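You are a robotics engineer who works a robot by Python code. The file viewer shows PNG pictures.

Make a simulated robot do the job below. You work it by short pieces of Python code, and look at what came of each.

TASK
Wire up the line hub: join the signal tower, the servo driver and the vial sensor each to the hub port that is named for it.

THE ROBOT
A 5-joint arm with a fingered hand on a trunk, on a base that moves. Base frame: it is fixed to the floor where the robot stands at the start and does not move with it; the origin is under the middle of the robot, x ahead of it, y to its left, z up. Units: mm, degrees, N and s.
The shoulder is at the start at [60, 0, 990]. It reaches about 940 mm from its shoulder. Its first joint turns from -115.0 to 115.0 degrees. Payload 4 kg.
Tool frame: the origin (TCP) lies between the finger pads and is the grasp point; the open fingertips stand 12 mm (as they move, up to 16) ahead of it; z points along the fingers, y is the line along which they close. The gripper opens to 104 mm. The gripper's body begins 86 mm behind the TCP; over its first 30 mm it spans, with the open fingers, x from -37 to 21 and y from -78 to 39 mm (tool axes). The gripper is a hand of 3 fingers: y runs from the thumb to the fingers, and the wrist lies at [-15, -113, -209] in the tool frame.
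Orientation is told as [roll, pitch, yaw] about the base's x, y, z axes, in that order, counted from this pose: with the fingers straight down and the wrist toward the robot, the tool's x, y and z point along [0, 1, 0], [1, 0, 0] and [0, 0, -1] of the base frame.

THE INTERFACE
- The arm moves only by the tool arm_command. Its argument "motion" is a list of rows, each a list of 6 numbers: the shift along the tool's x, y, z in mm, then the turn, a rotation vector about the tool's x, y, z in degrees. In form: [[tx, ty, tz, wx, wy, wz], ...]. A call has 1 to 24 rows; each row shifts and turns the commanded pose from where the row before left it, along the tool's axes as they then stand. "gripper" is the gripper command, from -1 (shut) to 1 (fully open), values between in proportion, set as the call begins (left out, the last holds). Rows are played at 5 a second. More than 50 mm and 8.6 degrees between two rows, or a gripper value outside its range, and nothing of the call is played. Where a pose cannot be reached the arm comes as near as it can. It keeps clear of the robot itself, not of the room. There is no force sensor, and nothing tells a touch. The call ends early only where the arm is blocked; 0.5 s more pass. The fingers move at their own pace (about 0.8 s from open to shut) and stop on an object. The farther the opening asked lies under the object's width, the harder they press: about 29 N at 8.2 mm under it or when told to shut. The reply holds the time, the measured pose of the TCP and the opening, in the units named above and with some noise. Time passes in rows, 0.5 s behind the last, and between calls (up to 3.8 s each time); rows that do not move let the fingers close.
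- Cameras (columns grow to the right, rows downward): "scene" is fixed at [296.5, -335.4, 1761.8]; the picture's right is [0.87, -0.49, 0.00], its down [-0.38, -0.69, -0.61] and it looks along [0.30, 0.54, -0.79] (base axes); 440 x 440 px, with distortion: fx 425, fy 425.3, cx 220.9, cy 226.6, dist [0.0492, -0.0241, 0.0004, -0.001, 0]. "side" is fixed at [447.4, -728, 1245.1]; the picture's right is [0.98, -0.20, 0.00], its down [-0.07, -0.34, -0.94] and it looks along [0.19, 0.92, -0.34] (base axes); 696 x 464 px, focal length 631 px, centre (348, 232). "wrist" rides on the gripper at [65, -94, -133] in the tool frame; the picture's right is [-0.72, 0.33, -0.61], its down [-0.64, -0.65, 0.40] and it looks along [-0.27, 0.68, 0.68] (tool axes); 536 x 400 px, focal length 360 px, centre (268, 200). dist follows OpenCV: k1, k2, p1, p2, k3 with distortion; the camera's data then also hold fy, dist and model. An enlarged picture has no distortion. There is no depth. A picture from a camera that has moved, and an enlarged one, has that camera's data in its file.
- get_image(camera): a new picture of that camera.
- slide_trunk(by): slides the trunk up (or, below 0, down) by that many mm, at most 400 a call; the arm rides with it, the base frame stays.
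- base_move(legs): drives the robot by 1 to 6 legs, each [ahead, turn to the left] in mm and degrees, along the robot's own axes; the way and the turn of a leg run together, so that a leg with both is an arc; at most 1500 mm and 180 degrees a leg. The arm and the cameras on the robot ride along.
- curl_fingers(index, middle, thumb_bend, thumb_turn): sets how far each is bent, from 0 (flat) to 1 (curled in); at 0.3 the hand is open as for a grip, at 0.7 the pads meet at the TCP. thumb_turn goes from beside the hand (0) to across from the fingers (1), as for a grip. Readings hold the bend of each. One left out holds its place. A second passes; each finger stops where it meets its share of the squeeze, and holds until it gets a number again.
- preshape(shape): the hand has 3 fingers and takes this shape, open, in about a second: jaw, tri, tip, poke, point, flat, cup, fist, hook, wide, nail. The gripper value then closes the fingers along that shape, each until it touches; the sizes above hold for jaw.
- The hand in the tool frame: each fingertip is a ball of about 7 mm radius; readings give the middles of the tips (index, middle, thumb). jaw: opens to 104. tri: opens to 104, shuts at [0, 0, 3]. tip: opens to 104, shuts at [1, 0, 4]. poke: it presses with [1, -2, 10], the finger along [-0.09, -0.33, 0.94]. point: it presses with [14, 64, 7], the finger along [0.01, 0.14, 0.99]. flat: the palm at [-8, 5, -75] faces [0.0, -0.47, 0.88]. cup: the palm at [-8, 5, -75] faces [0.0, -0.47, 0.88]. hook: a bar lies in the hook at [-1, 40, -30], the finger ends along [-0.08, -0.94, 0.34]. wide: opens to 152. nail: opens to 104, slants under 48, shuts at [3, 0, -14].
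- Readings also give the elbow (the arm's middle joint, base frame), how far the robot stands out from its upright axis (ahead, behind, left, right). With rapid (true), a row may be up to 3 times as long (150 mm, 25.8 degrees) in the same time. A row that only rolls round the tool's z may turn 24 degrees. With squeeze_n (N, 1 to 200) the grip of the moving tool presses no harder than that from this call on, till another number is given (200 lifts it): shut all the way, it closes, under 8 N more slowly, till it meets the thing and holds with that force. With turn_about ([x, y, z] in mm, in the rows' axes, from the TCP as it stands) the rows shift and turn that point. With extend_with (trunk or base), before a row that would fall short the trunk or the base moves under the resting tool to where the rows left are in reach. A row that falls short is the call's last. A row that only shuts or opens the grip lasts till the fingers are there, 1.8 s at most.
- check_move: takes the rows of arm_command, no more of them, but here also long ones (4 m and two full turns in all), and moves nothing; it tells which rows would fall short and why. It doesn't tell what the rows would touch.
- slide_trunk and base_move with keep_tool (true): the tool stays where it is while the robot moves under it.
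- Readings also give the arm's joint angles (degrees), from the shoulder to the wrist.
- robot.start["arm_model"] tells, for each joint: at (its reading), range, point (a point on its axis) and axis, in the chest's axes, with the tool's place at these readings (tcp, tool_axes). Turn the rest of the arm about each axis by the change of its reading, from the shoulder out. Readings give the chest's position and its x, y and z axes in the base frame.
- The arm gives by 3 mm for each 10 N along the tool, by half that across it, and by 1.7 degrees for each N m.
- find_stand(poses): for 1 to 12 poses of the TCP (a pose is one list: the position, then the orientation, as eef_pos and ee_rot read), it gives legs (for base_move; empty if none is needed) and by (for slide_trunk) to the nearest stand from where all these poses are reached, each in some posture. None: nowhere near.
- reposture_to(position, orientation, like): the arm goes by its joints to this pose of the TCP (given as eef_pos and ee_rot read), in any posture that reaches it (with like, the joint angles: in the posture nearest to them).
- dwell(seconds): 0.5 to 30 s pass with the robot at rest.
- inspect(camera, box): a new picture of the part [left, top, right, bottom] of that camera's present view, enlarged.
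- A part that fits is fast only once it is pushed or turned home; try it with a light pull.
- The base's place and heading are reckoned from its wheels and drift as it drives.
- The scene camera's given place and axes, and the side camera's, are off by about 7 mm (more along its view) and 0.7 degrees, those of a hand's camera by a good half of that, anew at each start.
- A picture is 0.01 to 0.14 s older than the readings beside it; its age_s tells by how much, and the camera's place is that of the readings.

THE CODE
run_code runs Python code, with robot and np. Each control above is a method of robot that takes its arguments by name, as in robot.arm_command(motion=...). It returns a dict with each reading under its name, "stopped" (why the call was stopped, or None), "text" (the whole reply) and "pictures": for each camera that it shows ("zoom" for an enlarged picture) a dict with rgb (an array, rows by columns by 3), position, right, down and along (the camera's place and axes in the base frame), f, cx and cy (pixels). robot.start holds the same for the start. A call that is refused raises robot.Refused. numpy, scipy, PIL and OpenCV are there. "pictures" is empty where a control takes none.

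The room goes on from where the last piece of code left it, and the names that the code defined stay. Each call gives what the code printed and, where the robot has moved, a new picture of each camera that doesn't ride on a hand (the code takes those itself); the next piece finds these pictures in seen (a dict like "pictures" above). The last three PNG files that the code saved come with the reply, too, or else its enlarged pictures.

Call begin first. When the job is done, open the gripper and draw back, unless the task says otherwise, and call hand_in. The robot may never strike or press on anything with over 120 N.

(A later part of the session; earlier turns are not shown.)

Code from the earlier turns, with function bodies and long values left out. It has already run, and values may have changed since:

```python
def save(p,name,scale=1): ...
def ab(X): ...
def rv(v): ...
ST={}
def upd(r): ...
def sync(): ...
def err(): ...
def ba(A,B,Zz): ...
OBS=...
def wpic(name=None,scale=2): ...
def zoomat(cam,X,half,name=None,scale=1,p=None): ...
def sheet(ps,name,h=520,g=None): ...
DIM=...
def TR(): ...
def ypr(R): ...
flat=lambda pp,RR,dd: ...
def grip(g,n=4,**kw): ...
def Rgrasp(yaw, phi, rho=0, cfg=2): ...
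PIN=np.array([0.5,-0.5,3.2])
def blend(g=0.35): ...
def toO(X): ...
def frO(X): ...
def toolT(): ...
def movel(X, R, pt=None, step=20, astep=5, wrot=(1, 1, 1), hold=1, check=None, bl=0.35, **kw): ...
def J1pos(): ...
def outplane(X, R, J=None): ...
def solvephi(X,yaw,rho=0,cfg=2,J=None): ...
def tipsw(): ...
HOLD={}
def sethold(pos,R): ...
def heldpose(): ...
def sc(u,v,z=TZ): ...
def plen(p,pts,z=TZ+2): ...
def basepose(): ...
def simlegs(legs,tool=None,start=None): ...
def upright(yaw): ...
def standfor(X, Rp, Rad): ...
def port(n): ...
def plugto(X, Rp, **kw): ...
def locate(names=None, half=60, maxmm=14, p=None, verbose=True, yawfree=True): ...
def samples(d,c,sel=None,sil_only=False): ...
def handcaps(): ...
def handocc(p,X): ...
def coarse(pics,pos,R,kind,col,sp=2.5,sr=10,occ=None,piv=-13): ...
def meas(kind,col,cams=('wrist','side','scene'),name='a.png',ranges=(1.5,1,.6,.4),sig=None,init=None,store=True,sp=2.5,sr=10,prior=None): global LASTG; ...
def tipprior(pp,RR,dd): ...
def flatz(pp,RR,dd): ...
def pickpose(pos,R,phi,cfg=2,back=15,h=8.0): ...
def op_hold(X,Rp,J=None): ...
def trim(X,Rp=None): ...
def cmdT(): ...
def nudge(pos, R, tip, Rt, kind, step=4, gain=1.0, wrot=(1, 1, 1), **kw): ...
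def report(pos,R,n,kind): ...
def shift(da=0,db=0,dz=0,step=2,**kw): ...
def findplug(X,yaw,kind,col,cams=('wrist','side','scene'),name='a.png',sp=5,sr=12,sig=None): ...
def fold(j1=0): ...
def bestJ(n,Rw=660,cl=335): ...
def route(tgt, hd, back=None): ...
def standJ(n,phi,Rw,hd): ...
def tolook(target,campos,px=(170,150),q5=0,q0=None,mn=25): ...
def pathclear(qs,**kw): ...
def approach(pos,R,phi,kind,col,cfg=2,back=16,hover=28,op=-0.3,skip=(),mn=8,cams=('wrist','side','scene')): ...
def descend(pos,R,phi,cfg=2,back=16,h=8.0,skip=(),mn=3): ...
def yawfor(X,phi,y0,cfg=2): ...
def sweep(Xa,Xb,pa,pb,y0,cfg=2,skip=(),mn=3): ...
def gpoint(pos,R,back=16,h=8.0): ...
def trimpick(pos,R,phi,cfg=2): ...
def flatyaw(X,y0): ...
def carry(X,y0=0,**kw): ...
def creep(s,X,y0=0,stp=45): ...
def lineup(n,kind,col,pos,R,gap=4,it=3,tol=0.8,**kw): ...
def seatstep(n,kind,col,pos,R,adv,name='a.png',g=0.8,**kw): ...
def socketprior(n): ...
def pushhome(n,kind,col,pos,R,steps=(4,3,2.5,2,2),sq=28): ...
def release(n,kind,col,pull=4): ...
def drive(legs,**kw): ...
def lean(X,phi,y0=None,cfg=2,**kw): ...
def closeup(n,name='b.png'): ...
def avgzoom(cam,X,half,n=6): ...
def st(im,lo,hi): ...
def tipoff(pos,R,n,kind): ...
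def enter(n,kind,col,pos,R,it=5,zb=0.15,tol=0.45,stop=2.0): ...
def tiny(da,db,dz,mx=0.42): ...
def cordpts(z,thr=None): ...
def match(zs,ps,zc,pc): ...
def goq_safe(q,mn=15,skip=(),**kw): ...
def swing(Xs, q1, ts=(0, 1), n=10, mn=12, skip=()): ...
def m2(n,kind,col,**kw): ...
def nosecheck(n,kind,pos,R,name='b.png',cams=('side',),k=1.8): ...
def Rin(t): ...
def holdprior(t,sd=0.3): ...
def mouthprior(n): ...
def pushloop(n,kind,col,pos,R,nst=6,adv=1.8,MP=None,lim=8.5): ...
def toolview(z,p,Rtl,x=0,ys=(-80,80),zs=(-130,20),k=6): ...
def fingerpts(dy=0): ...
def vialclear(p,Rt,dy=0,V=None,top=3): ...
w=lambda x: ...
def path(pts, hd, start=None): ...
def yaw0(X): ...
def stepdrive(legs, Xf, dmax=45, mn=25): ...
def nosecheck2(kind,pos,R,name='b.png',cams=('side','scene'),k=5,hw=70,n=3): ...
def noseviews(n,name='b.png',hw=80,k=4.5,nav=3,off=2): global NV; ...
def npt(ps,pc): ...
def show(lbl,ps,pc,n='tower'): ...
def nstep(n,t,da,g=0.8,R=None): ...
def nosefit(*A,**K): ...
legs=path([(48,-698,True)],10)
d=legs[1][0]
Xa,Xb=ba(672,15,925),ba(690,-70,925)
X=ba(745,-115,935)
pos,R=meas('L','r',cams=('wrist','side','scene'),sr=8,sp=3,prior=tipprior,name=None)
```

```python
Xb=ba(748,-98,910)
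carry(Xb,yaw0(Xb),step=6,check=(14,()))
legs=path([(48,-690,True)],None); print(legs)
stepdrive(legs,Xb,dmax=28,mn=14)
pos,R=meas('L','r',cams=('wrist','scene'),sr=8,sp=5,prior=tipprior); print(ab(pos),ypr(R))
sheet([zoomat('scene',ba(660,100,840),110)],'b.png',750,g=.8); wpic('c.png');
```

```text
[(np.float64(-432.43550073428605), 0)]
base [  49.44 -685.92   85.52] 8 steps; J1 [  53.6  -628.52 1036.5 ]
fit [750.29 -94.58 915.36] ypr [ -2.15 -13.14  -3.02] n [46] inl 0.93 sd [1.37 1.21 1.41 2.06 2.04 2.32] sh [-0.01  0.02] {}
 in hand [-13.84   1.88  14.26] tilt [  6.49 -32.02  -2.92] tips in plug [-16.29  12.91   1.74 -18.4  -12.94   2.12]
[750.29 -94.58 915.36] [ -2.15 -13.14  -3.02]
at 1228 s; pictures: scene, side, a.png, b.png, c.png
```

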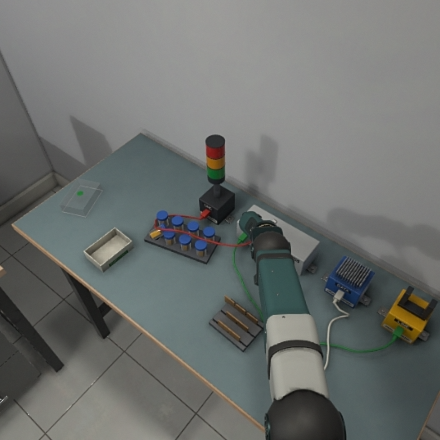

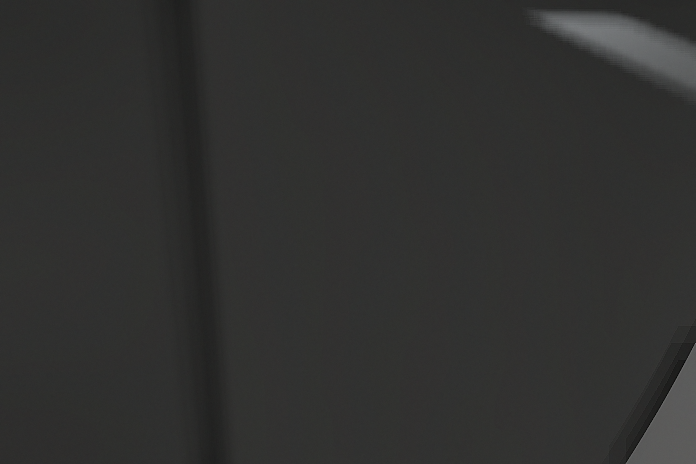

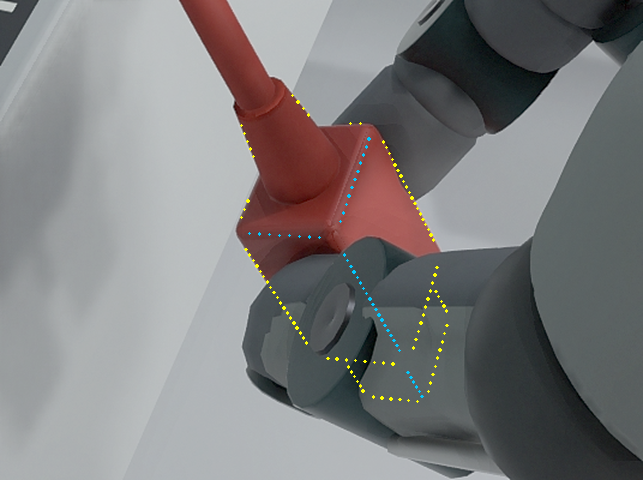

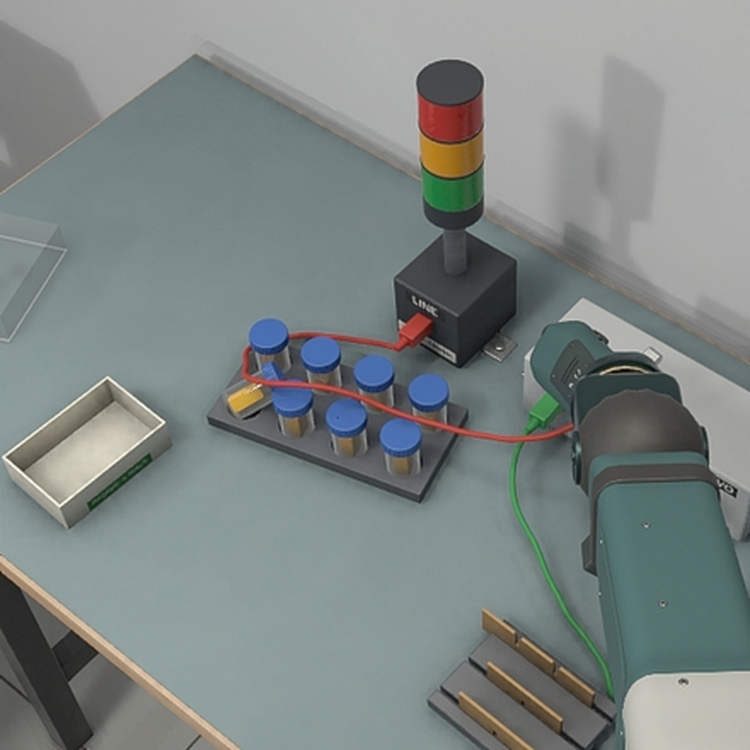

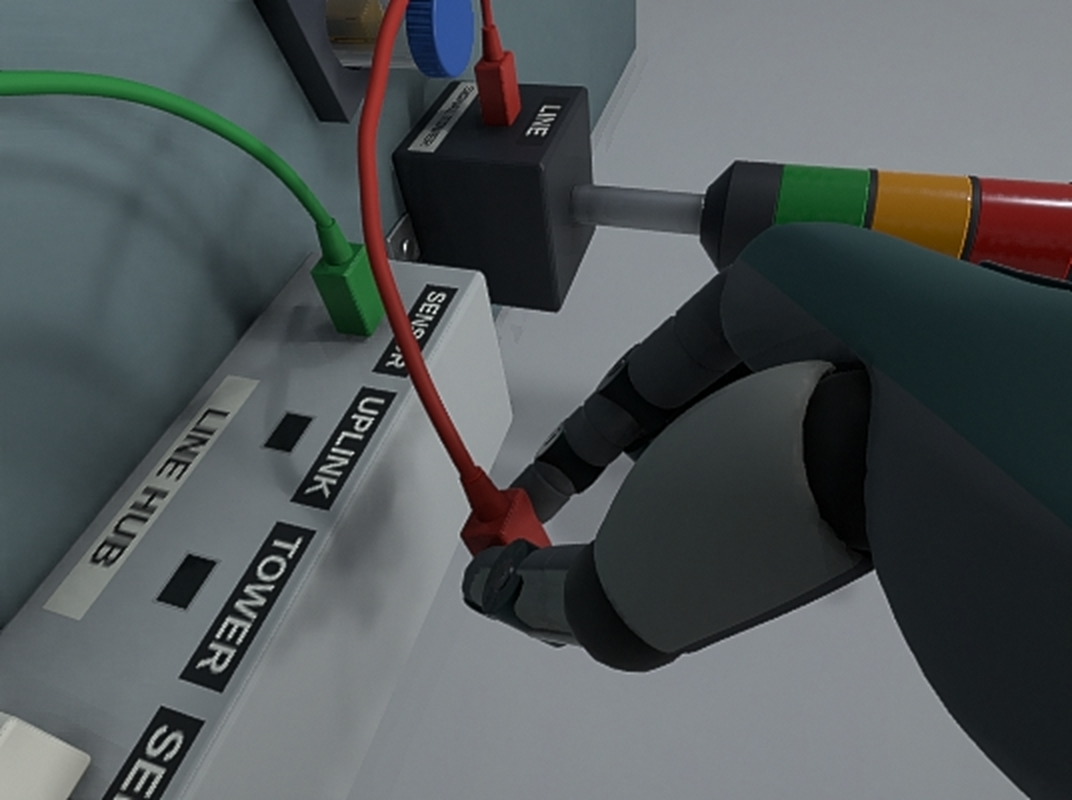

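```python
z=zoomat('scene',ba(610,160,830),45); save(z,'b.png',2.2)
```

```text
at 1230 s; pictures: b.png
```

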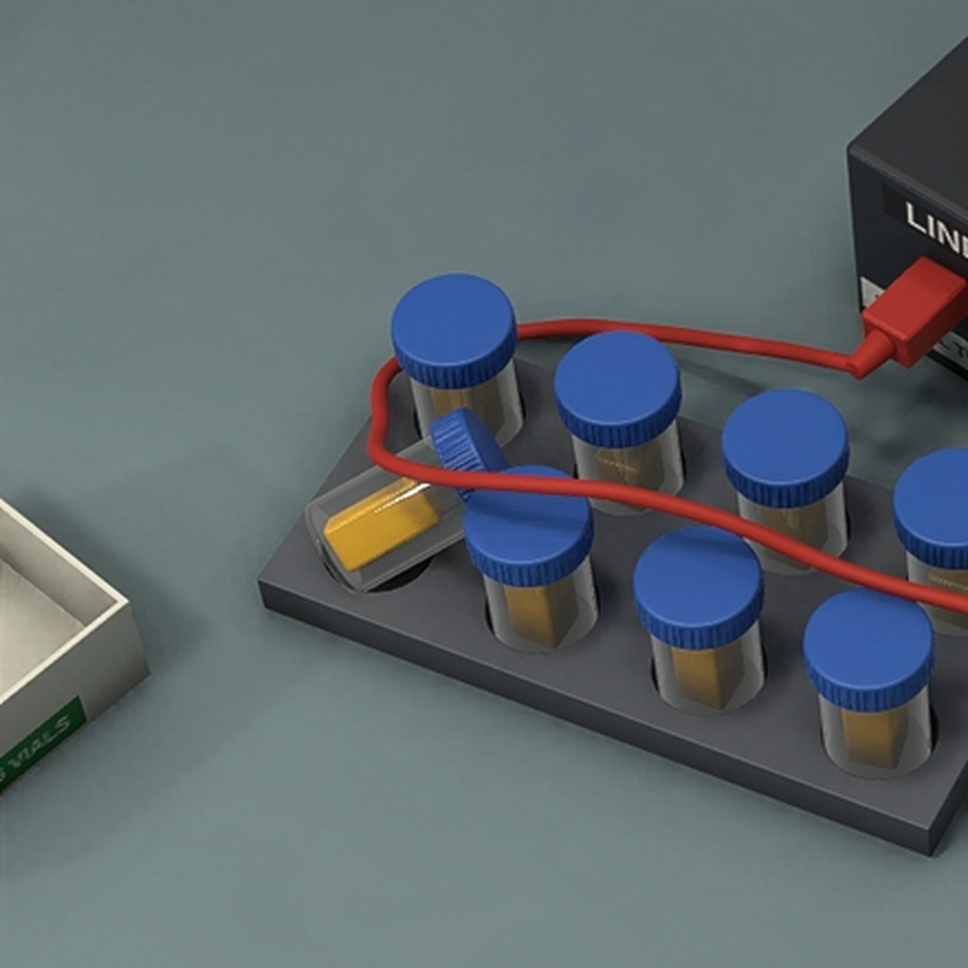

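```python
def hang(X,phi,step=8,mn=14): return lean(X,phi,step=step,astep=3,check=(mn,()))
hang(ba(730,-70,955),50)
hang(ba(722,-25,1015),60)
z=zoomat('scene',ba(630,150,850),70); save(z,'b.png',2); wpic('c.png'); print(ST['q'])
```

```text
[ 41.4  77.4  24.6  11.7 -71. ]
at 1236 s; pictures: scene, side, b.png, c.png
```

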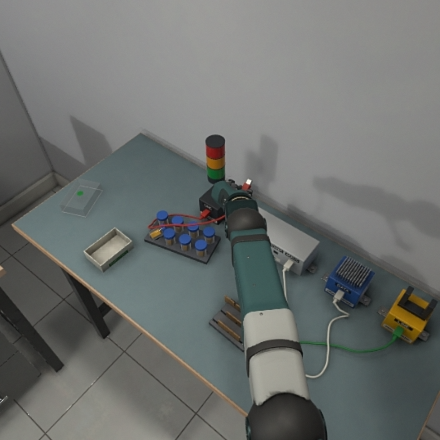

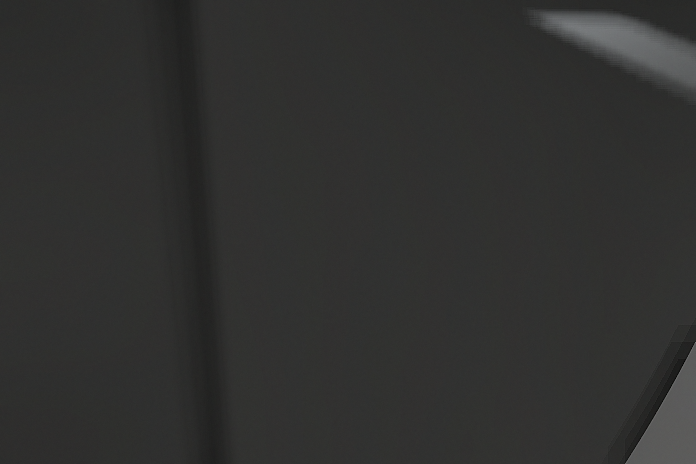

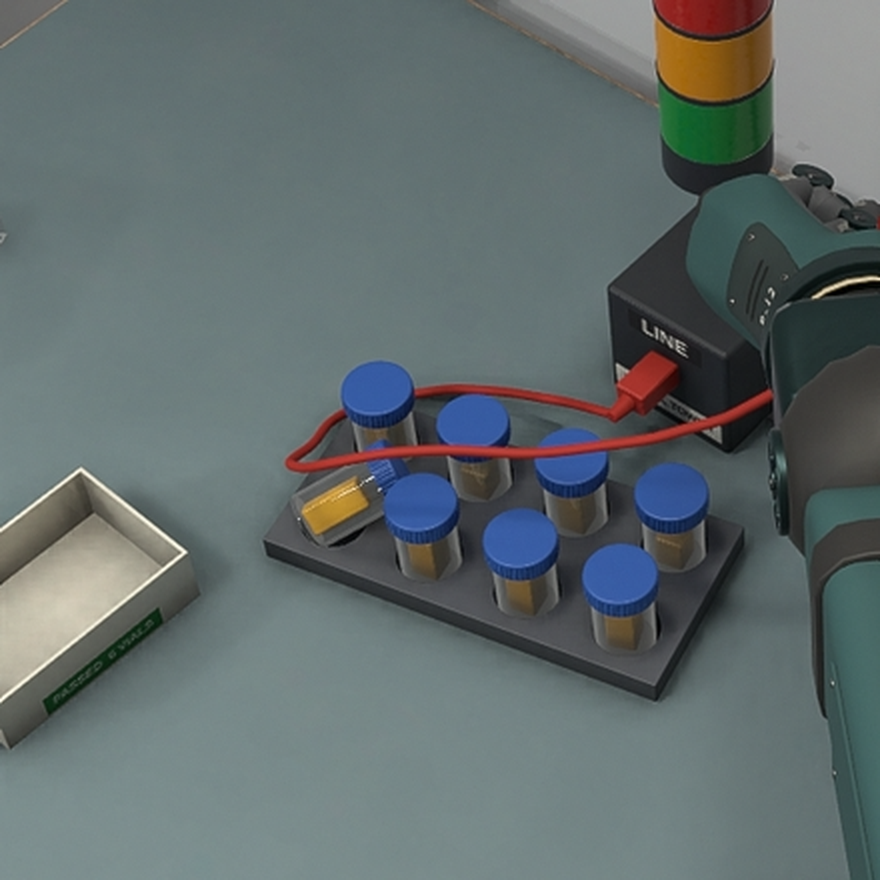

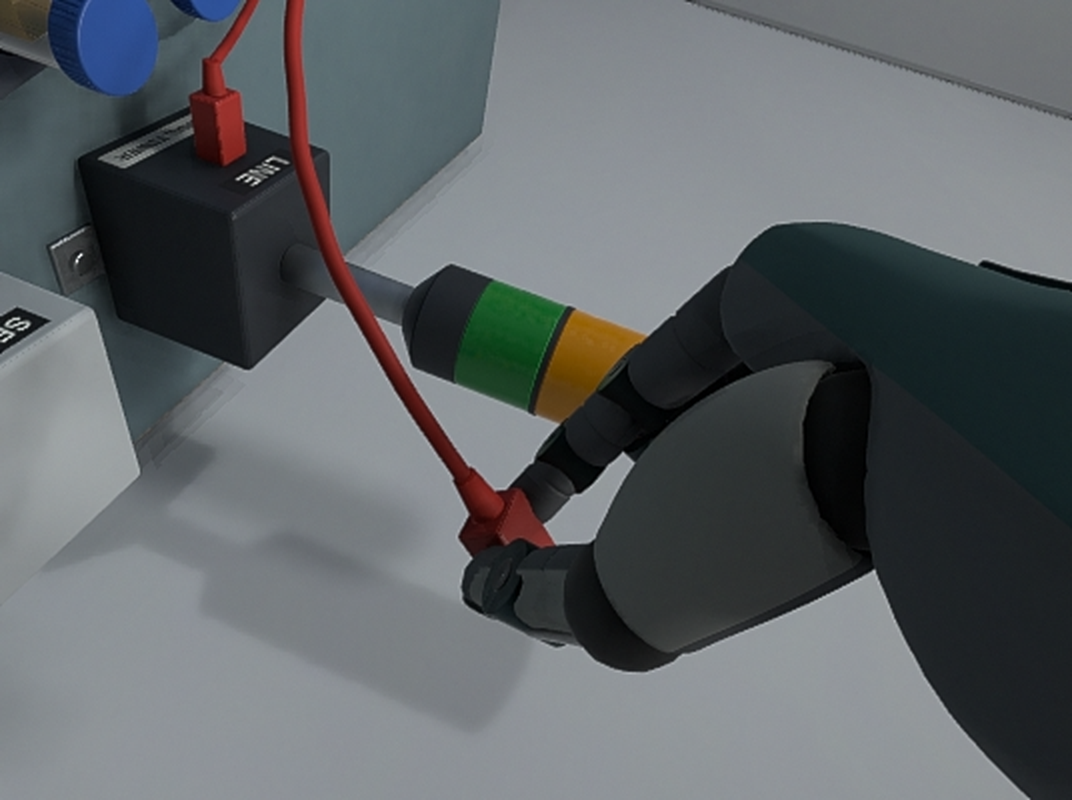

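```python
def stepdrive2(legs,X,phi,dmax=25,mn=12):
    steps=[]
    for d,t in legs:
        k=int(max(1,np.ceil(max(abs(d),abs(t)*15)/(2*dmax)))); steps+=[(d/k,t/k)]*k
    for i,(d,t) in enumerate(steps):
        P=basepose(); B=ba(P[0],P[1],0); h=ba(np.cos(np.radians(P[2])),np.sin(np.radians(P[2])),0)
        X0=rv([0,0,-t/2])@(X-B-h*d/2)+B
        lean(X0,phi,step=15,check=(mn,()))
        r=upd(robot.base_move(legs=[[float(d),float(t)]])); sync()
        if r['stopped'] or r['finger_gap']<6: print(r['text']); raise Exception('stepdrive')
    lean(X,phi,step=15,check=(mn,())); print('base',basepose(),len(steps),'steps; J1',ab(frO(J1pos())))
stepdrive2([(190,0)],ba(710,0,1020),62)
z=zoomat('scene',ba(630,150,850),70); sheet([z,zoomat('side',ba(640,130,880),110)],'b.png',700,g=.8)
```

```text
base [  59.56 -501.3    85.32] 4 steps; J1 [  68.13 -439.18 1036.3 ]
at 1251 s; pictures: scene, side, b.png
```

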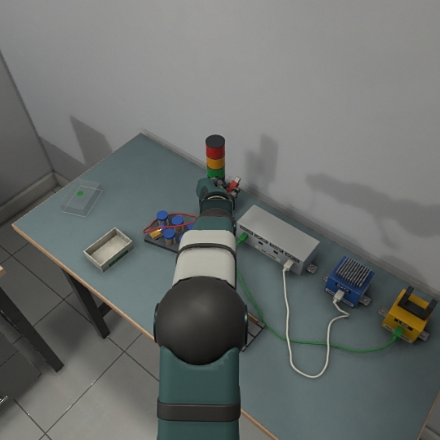

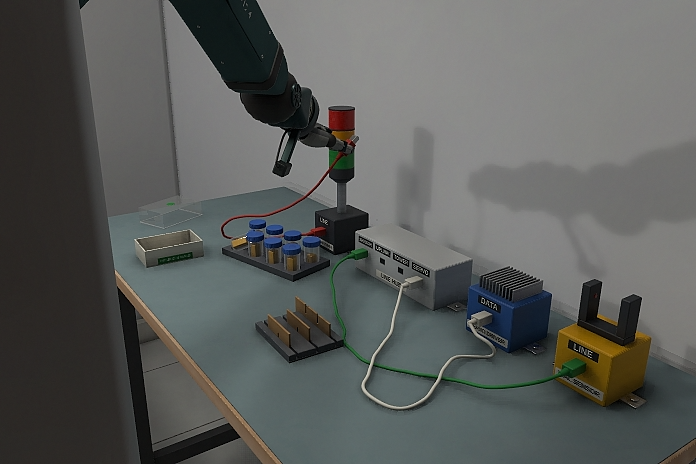

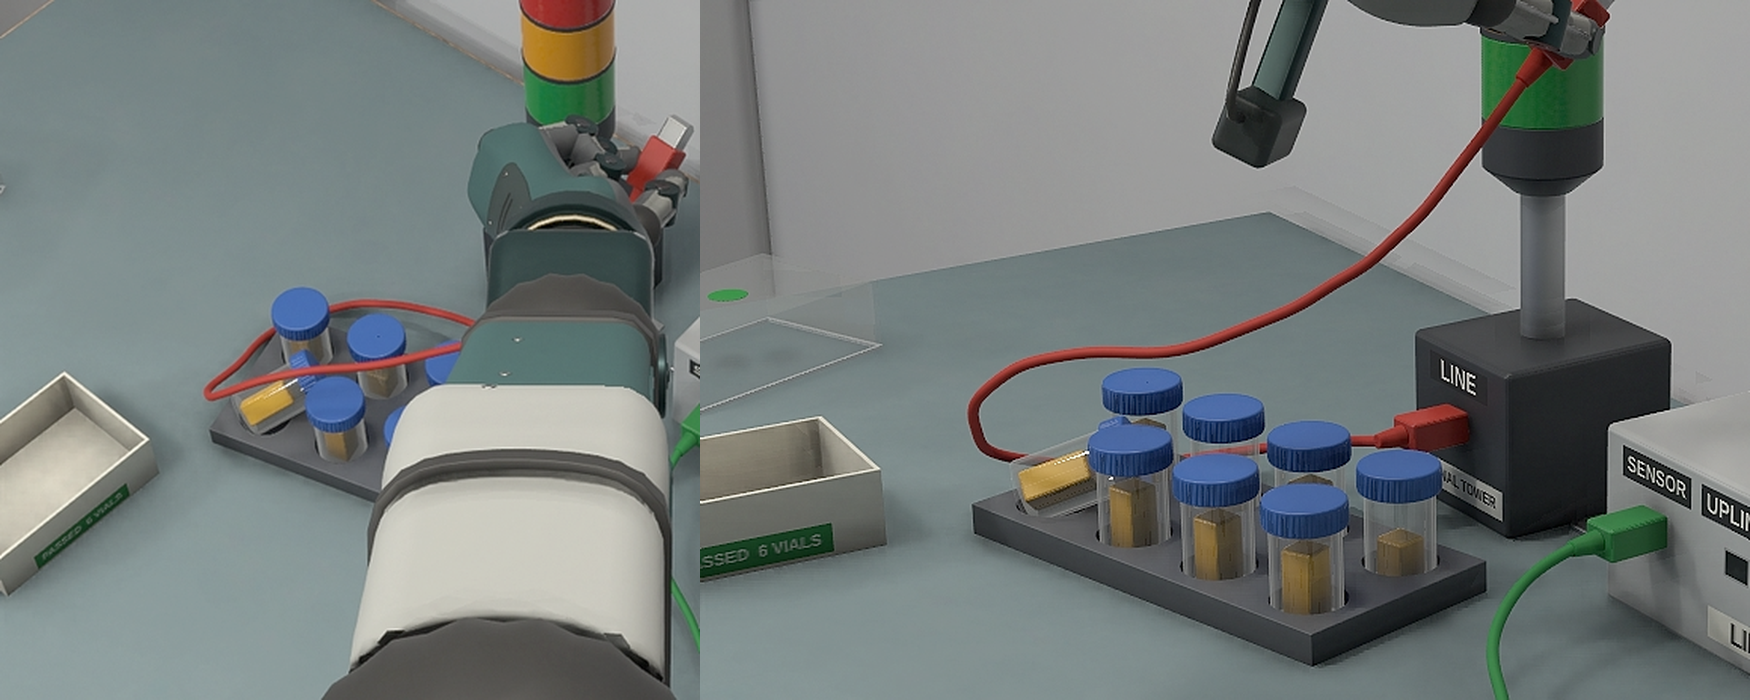

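```python
stepdrive2([(180,0)],ba(710,0,1022),62)
hang(ba(690,35,1075),68); hang(ba(700,130,1112),72); hang(ba(735,225,1090),72)
z=zoomat('scene',ba(650,190,850),80); sheet([z,zoomat('side',ba(660,170,900),120)],'b.png',700,g=.8); wpic('c.png'); print(ST['q'])
```

```text
base [  78.53 -322.26   85.32] 4 steps; J1 [  82.68 -260.93 1038.  ]
[ 46.1  46.9  77.6 -20.1 -79.2]
at 1270 s; pictures: scene, side, b.png, c.png
```

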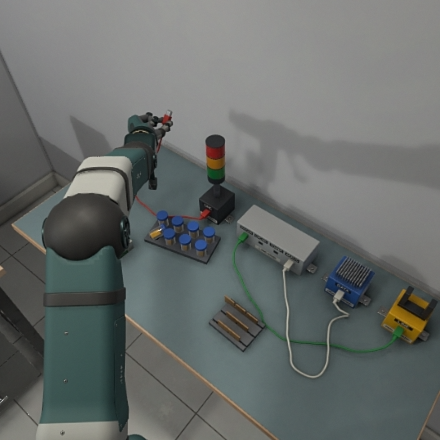

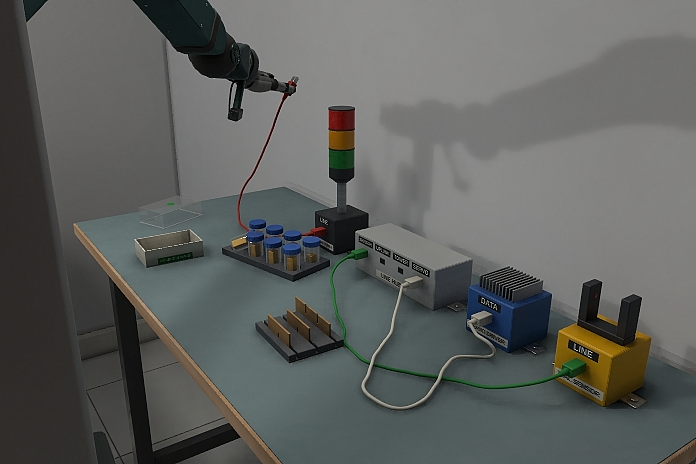

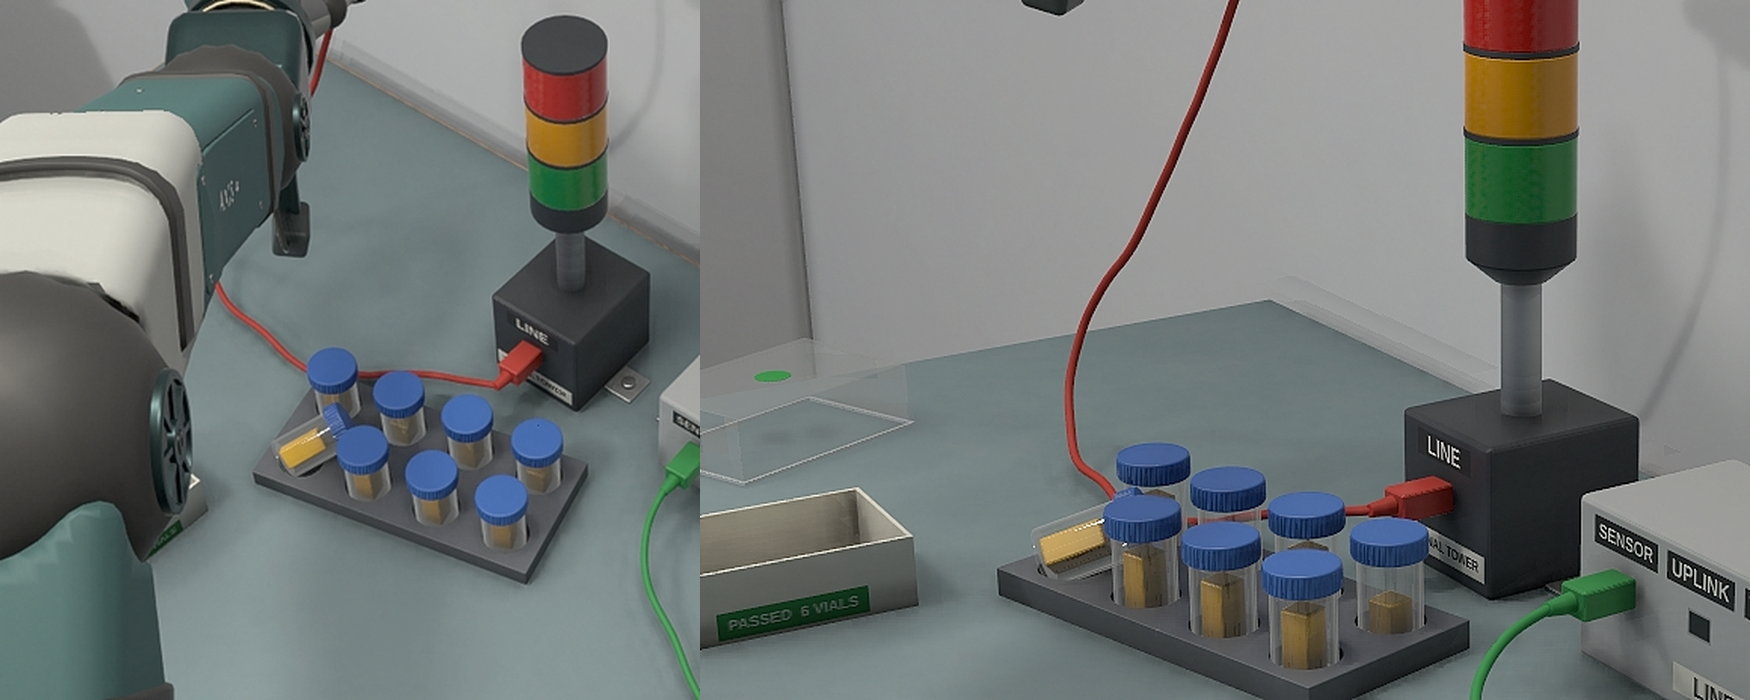

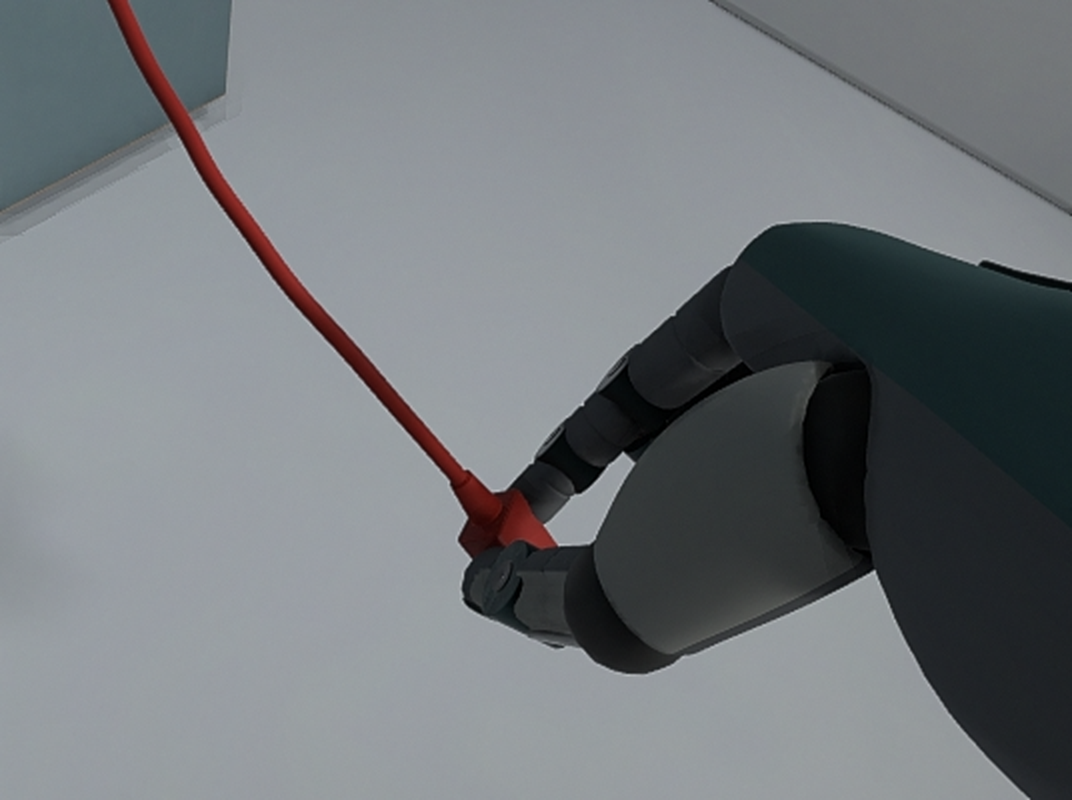

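```python
hang(ba(805,240,1095),74); hang(ba(805,235,1190),78)
z1=zoomat('side',ba(680,170,900),120); z1s=zoomat('scene',ba(670,170,850),80)
hang(ba(790,215,1275),82)
z2=zoomat('side',ba(680,170,900),120); z2s=zoomat('scene',ba(670,170,850),80)
sheet([z1s,z1],'b.png',600,g=.8); sheet([z2s,z2],'c.png',600,g=.8); print(ST['q'])
```

```text
[ 48.9  43.8  58.2  -6.  -85.1]
at 1280 s; pictures: scene, side, b.png, c.png
```

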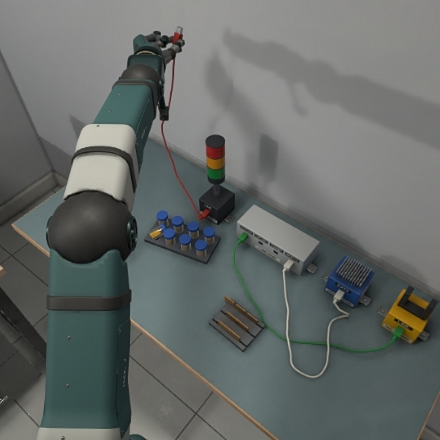

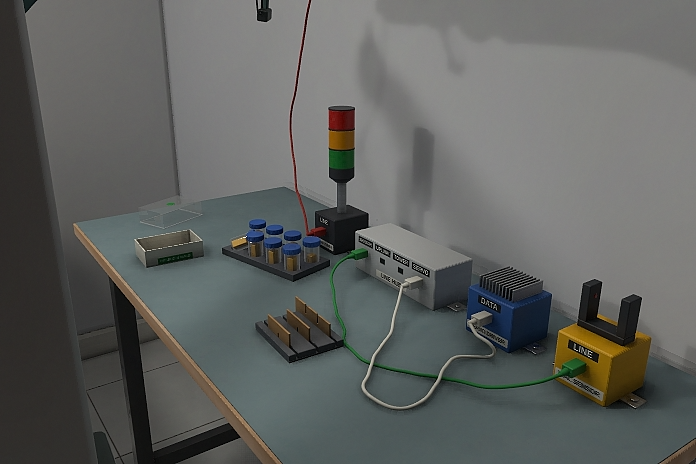

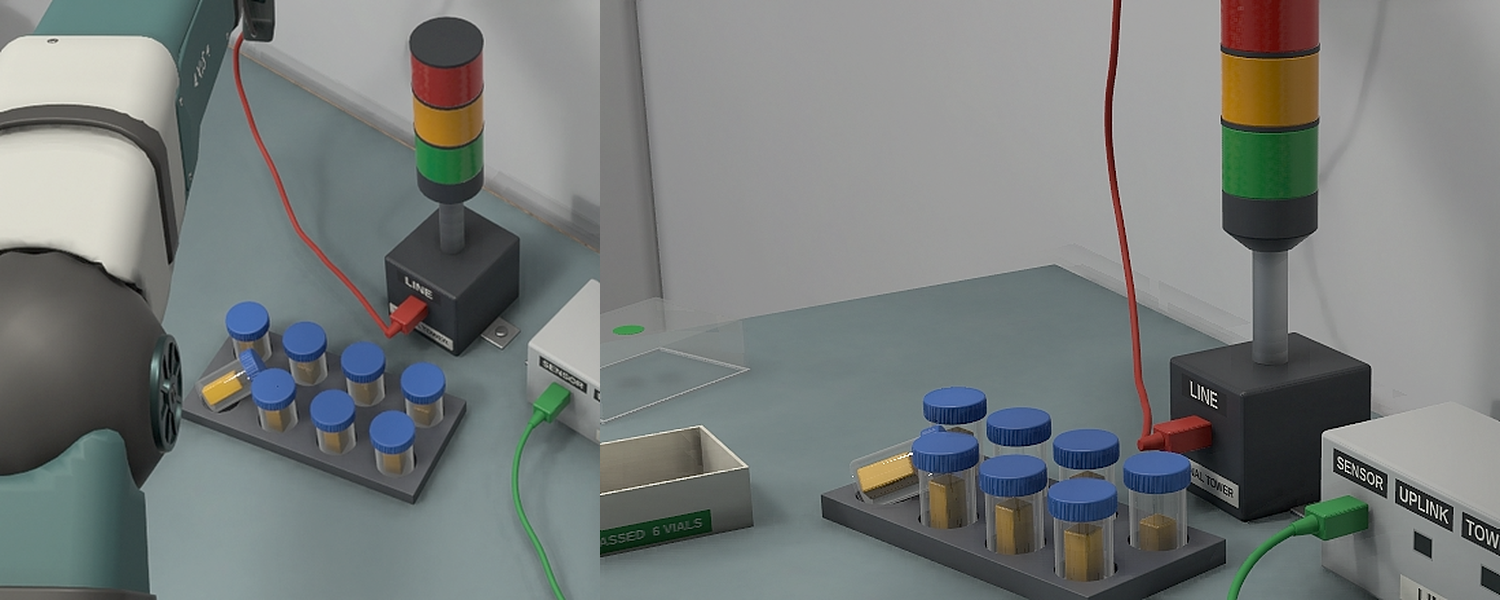

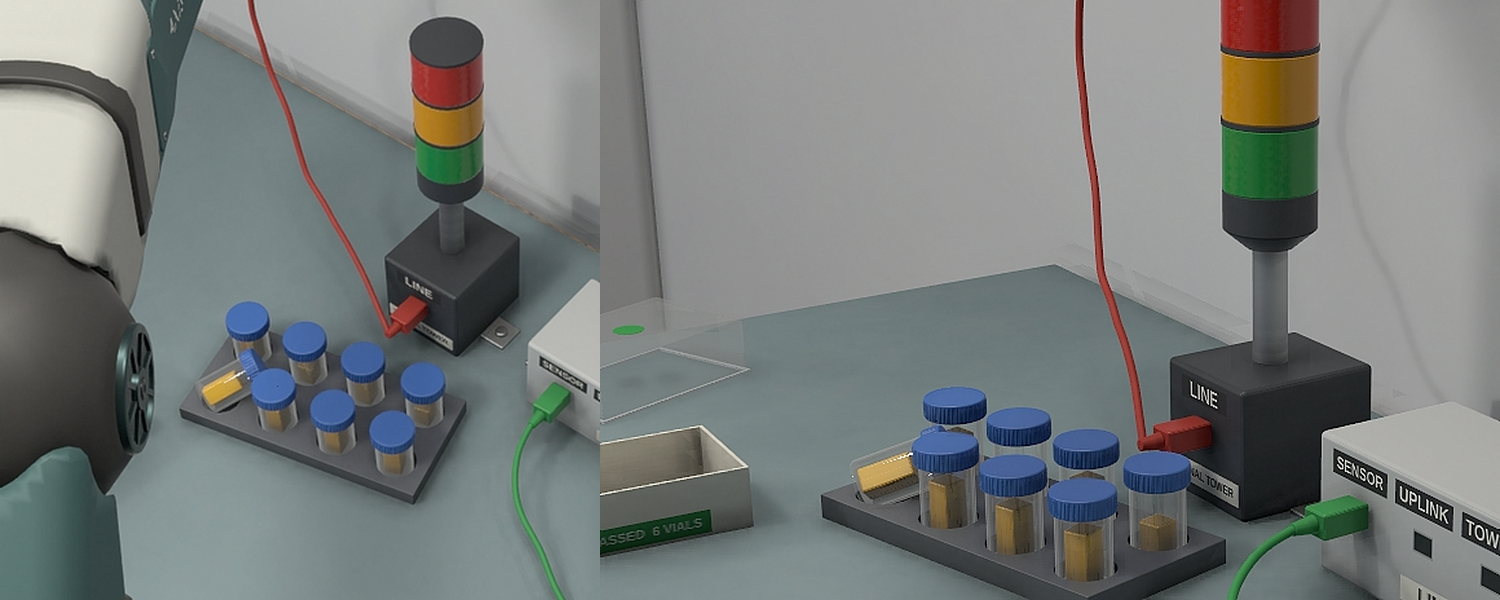

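```python
import inspect as _i
ps=robot.get_image(camera='side')['pictures']['side']; pc=robot.get_image(camera='scene')['pictures']['scene']
save(ps,'a.png',1.5); save(pc,'b.png',2); wpic('c.png')
p,R=toolT(); print(ab(p+R@PIN),ST['q'],basepose(),ab(frO(J1pos())),HOLD)
print(OBS, DIM, PIN)
```

```text
[ 789.35  214.7  1274.87] [ 48.9  43.8  58.2  -6.  -85.1] [  78.53 -322.26   85.32] [  82.71 -260.85 1038.  ] {'p': array([-13.84,   1.88,  14.26]), 'R': array([[-0.84,  0.1 , -0.53],
       [ 0.09,  1.  ,  0.04],
       [ 0.53, -0.01, -0.85]])}
{'hub': (728, 815, -210, 4, 872), 'servo': (728, 805, -368, -276, 888), 'sensor': (728, 805, -515, -423, 922), 'towerb': (728, 802, 62, 142, 873), 'tower': (740, 790, 77, 127, 1055), 'tray': (475, 564, -218, -98, 845), 'box': (423, 533, 206, 286, 833), 'lid': (485, 630, 385, 505, 845), 'table': (367, 890, -595, 540, 801.0), 'wall': (895, 1500, -2000, 2000, 3000), 'plug_sensor': (690, 728, -477, -460, 848), 'plug_SENSOR': (690, 728, -40, -23, 848), 'plug_SERVO': (690, 728, -184, -167, 848), 'plug_servo': (690, 728, -327, -310, 848), 'v0': (np.float64(569.7448354196582), np.float64(597.7448354196582), np.float64(159.7024374723983), np.float64(187.7024374723983), 853.5), 'v1': (np.float64(581.9899666521892), np.float64(609.9899666521892), np.float64(112.7858839006081), np.float64(140.7858839006081), 853.5), 'v2': (np.float64(594.5941839866375), np.float64(622.5941839866375), np.float64(68.08935546985167), np.float64(96.08935546985167), 853.5), 'v3': (np.float64(605.5358448729157), np.float64(633.5358448729157), np.float64(20.439756888858035), np.float64(48.439756888858035), 853.5), 'v4': (np.float64(617.2025157095613), np.float64(645.2025157095613), np.float64(173.08044975514397), np.float64(201.08044975514397), 853.5), 'v5': (np.float64(629.3441875179384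), np.float64(657.3441875179384), np.float64(126.1290796491796), np.float64(154.1290796491796), 853.5), 'v6': (np.float64(641.0878674745322), np.float64(669.0878674745322), np.float64(79.93427610087964), np.float64(107.93427610087964), 853.5), 'v7': (np.float64(652.6163603727587), np.float64(680.6163603727587), np.float64(33.75075660186765), np.float64(61.75075660186765), 853.5), 'rackall': (559, 696, 7, 216, 816), 'plug_tower': (690, 728, 93, 111, 848)} {'L': {'Lb': 25.8, 'Wb': 15.7, 'Hb': 12.5, 'Ln': 13.2, 'Wn': 12.05, 'Hn': 8.0, 'cl': 2.15, 'ci': 2.0, 'r': 1.0, 'Lr': 12.0, 'r0': 4.5, 'r1': 3.0}, 'D': {'Lb': 25.9, 'Wb': 15.8, 'Hb': 12.4, 'Ln': 9.6, 'Wn': 12.1, 'Hn': 4.6, 'cl': 2.1, 'ci': 1.0, 'r': 1.0, 'Lr': 12.0, 'r0': 4.5, 'r1': 3.0}} [ 0.5 -0.5  3.2]
at 1281 s; pictures: a.png, b.png, c.png
```

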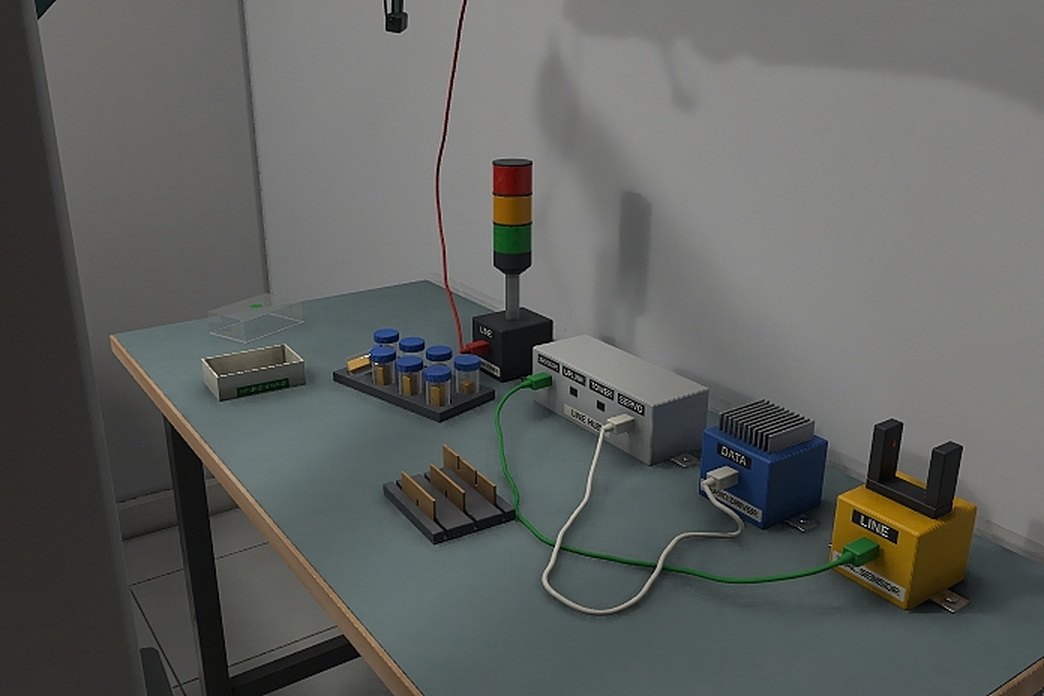

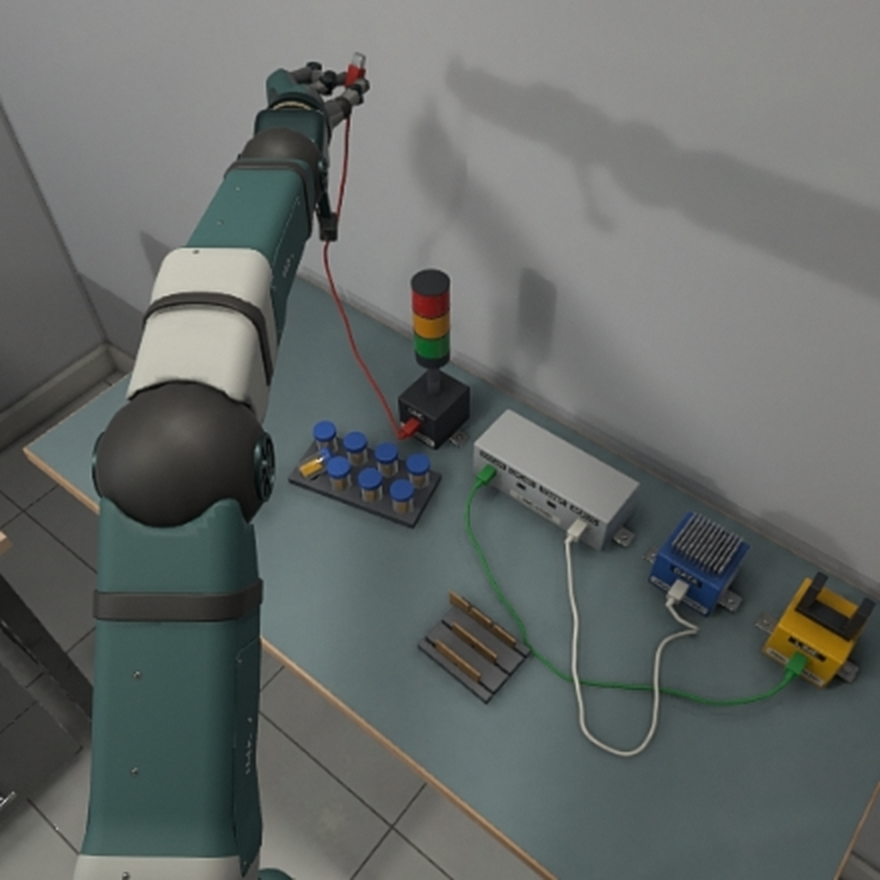

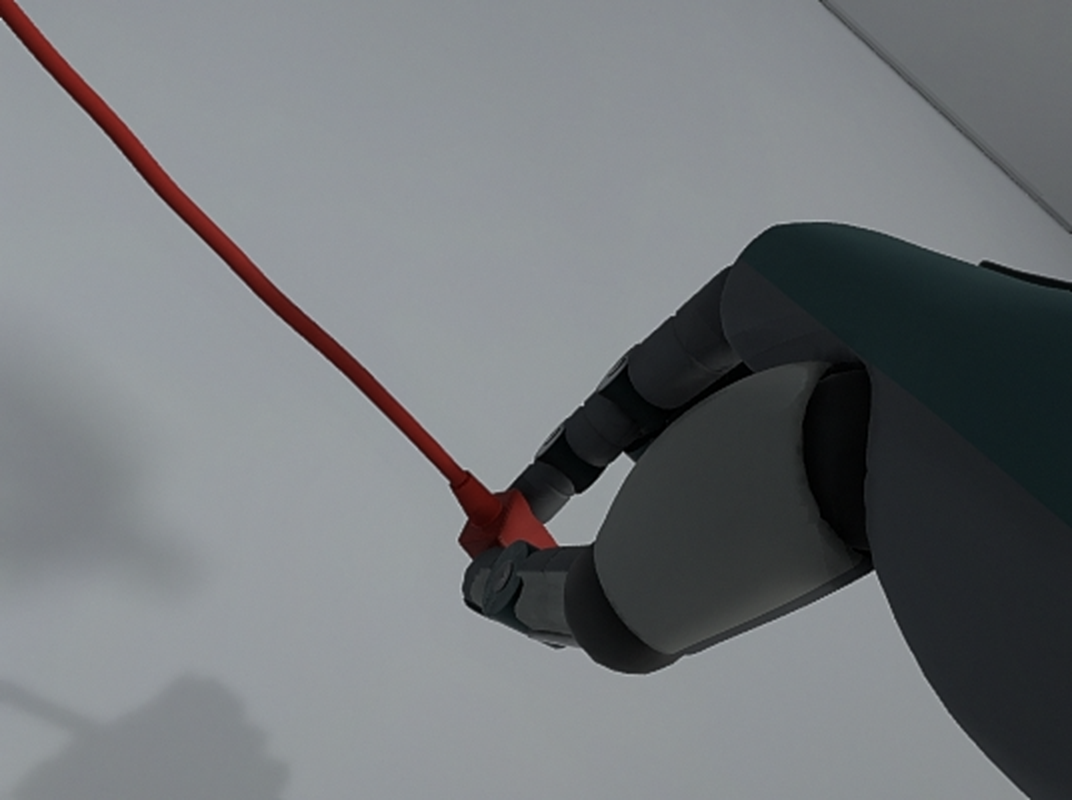

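```python
def two(nm='a.png'):
    ps=robot.get_image(camera='side')['pictures']['side']; pc=robot.get_image(camera='scene')['pictures']['scene']
    save(ps,'a.png',1.5); save(pc,'b.png',2); return ps,pc
hang(ba(745,175,1292),80); hang(ba(712,110,1302),78); hang(ba(708,20,1298),75)
ps,pc=two(); wpic('c.png'); print(ST['q'],err()[0])
```

```text
[ 58.2  12.9  98.   -8.9 -81.2] [-0.  -0.1  0.4]
at 1291 s; pictures: scene, side, a.png, b.png, c.png
```

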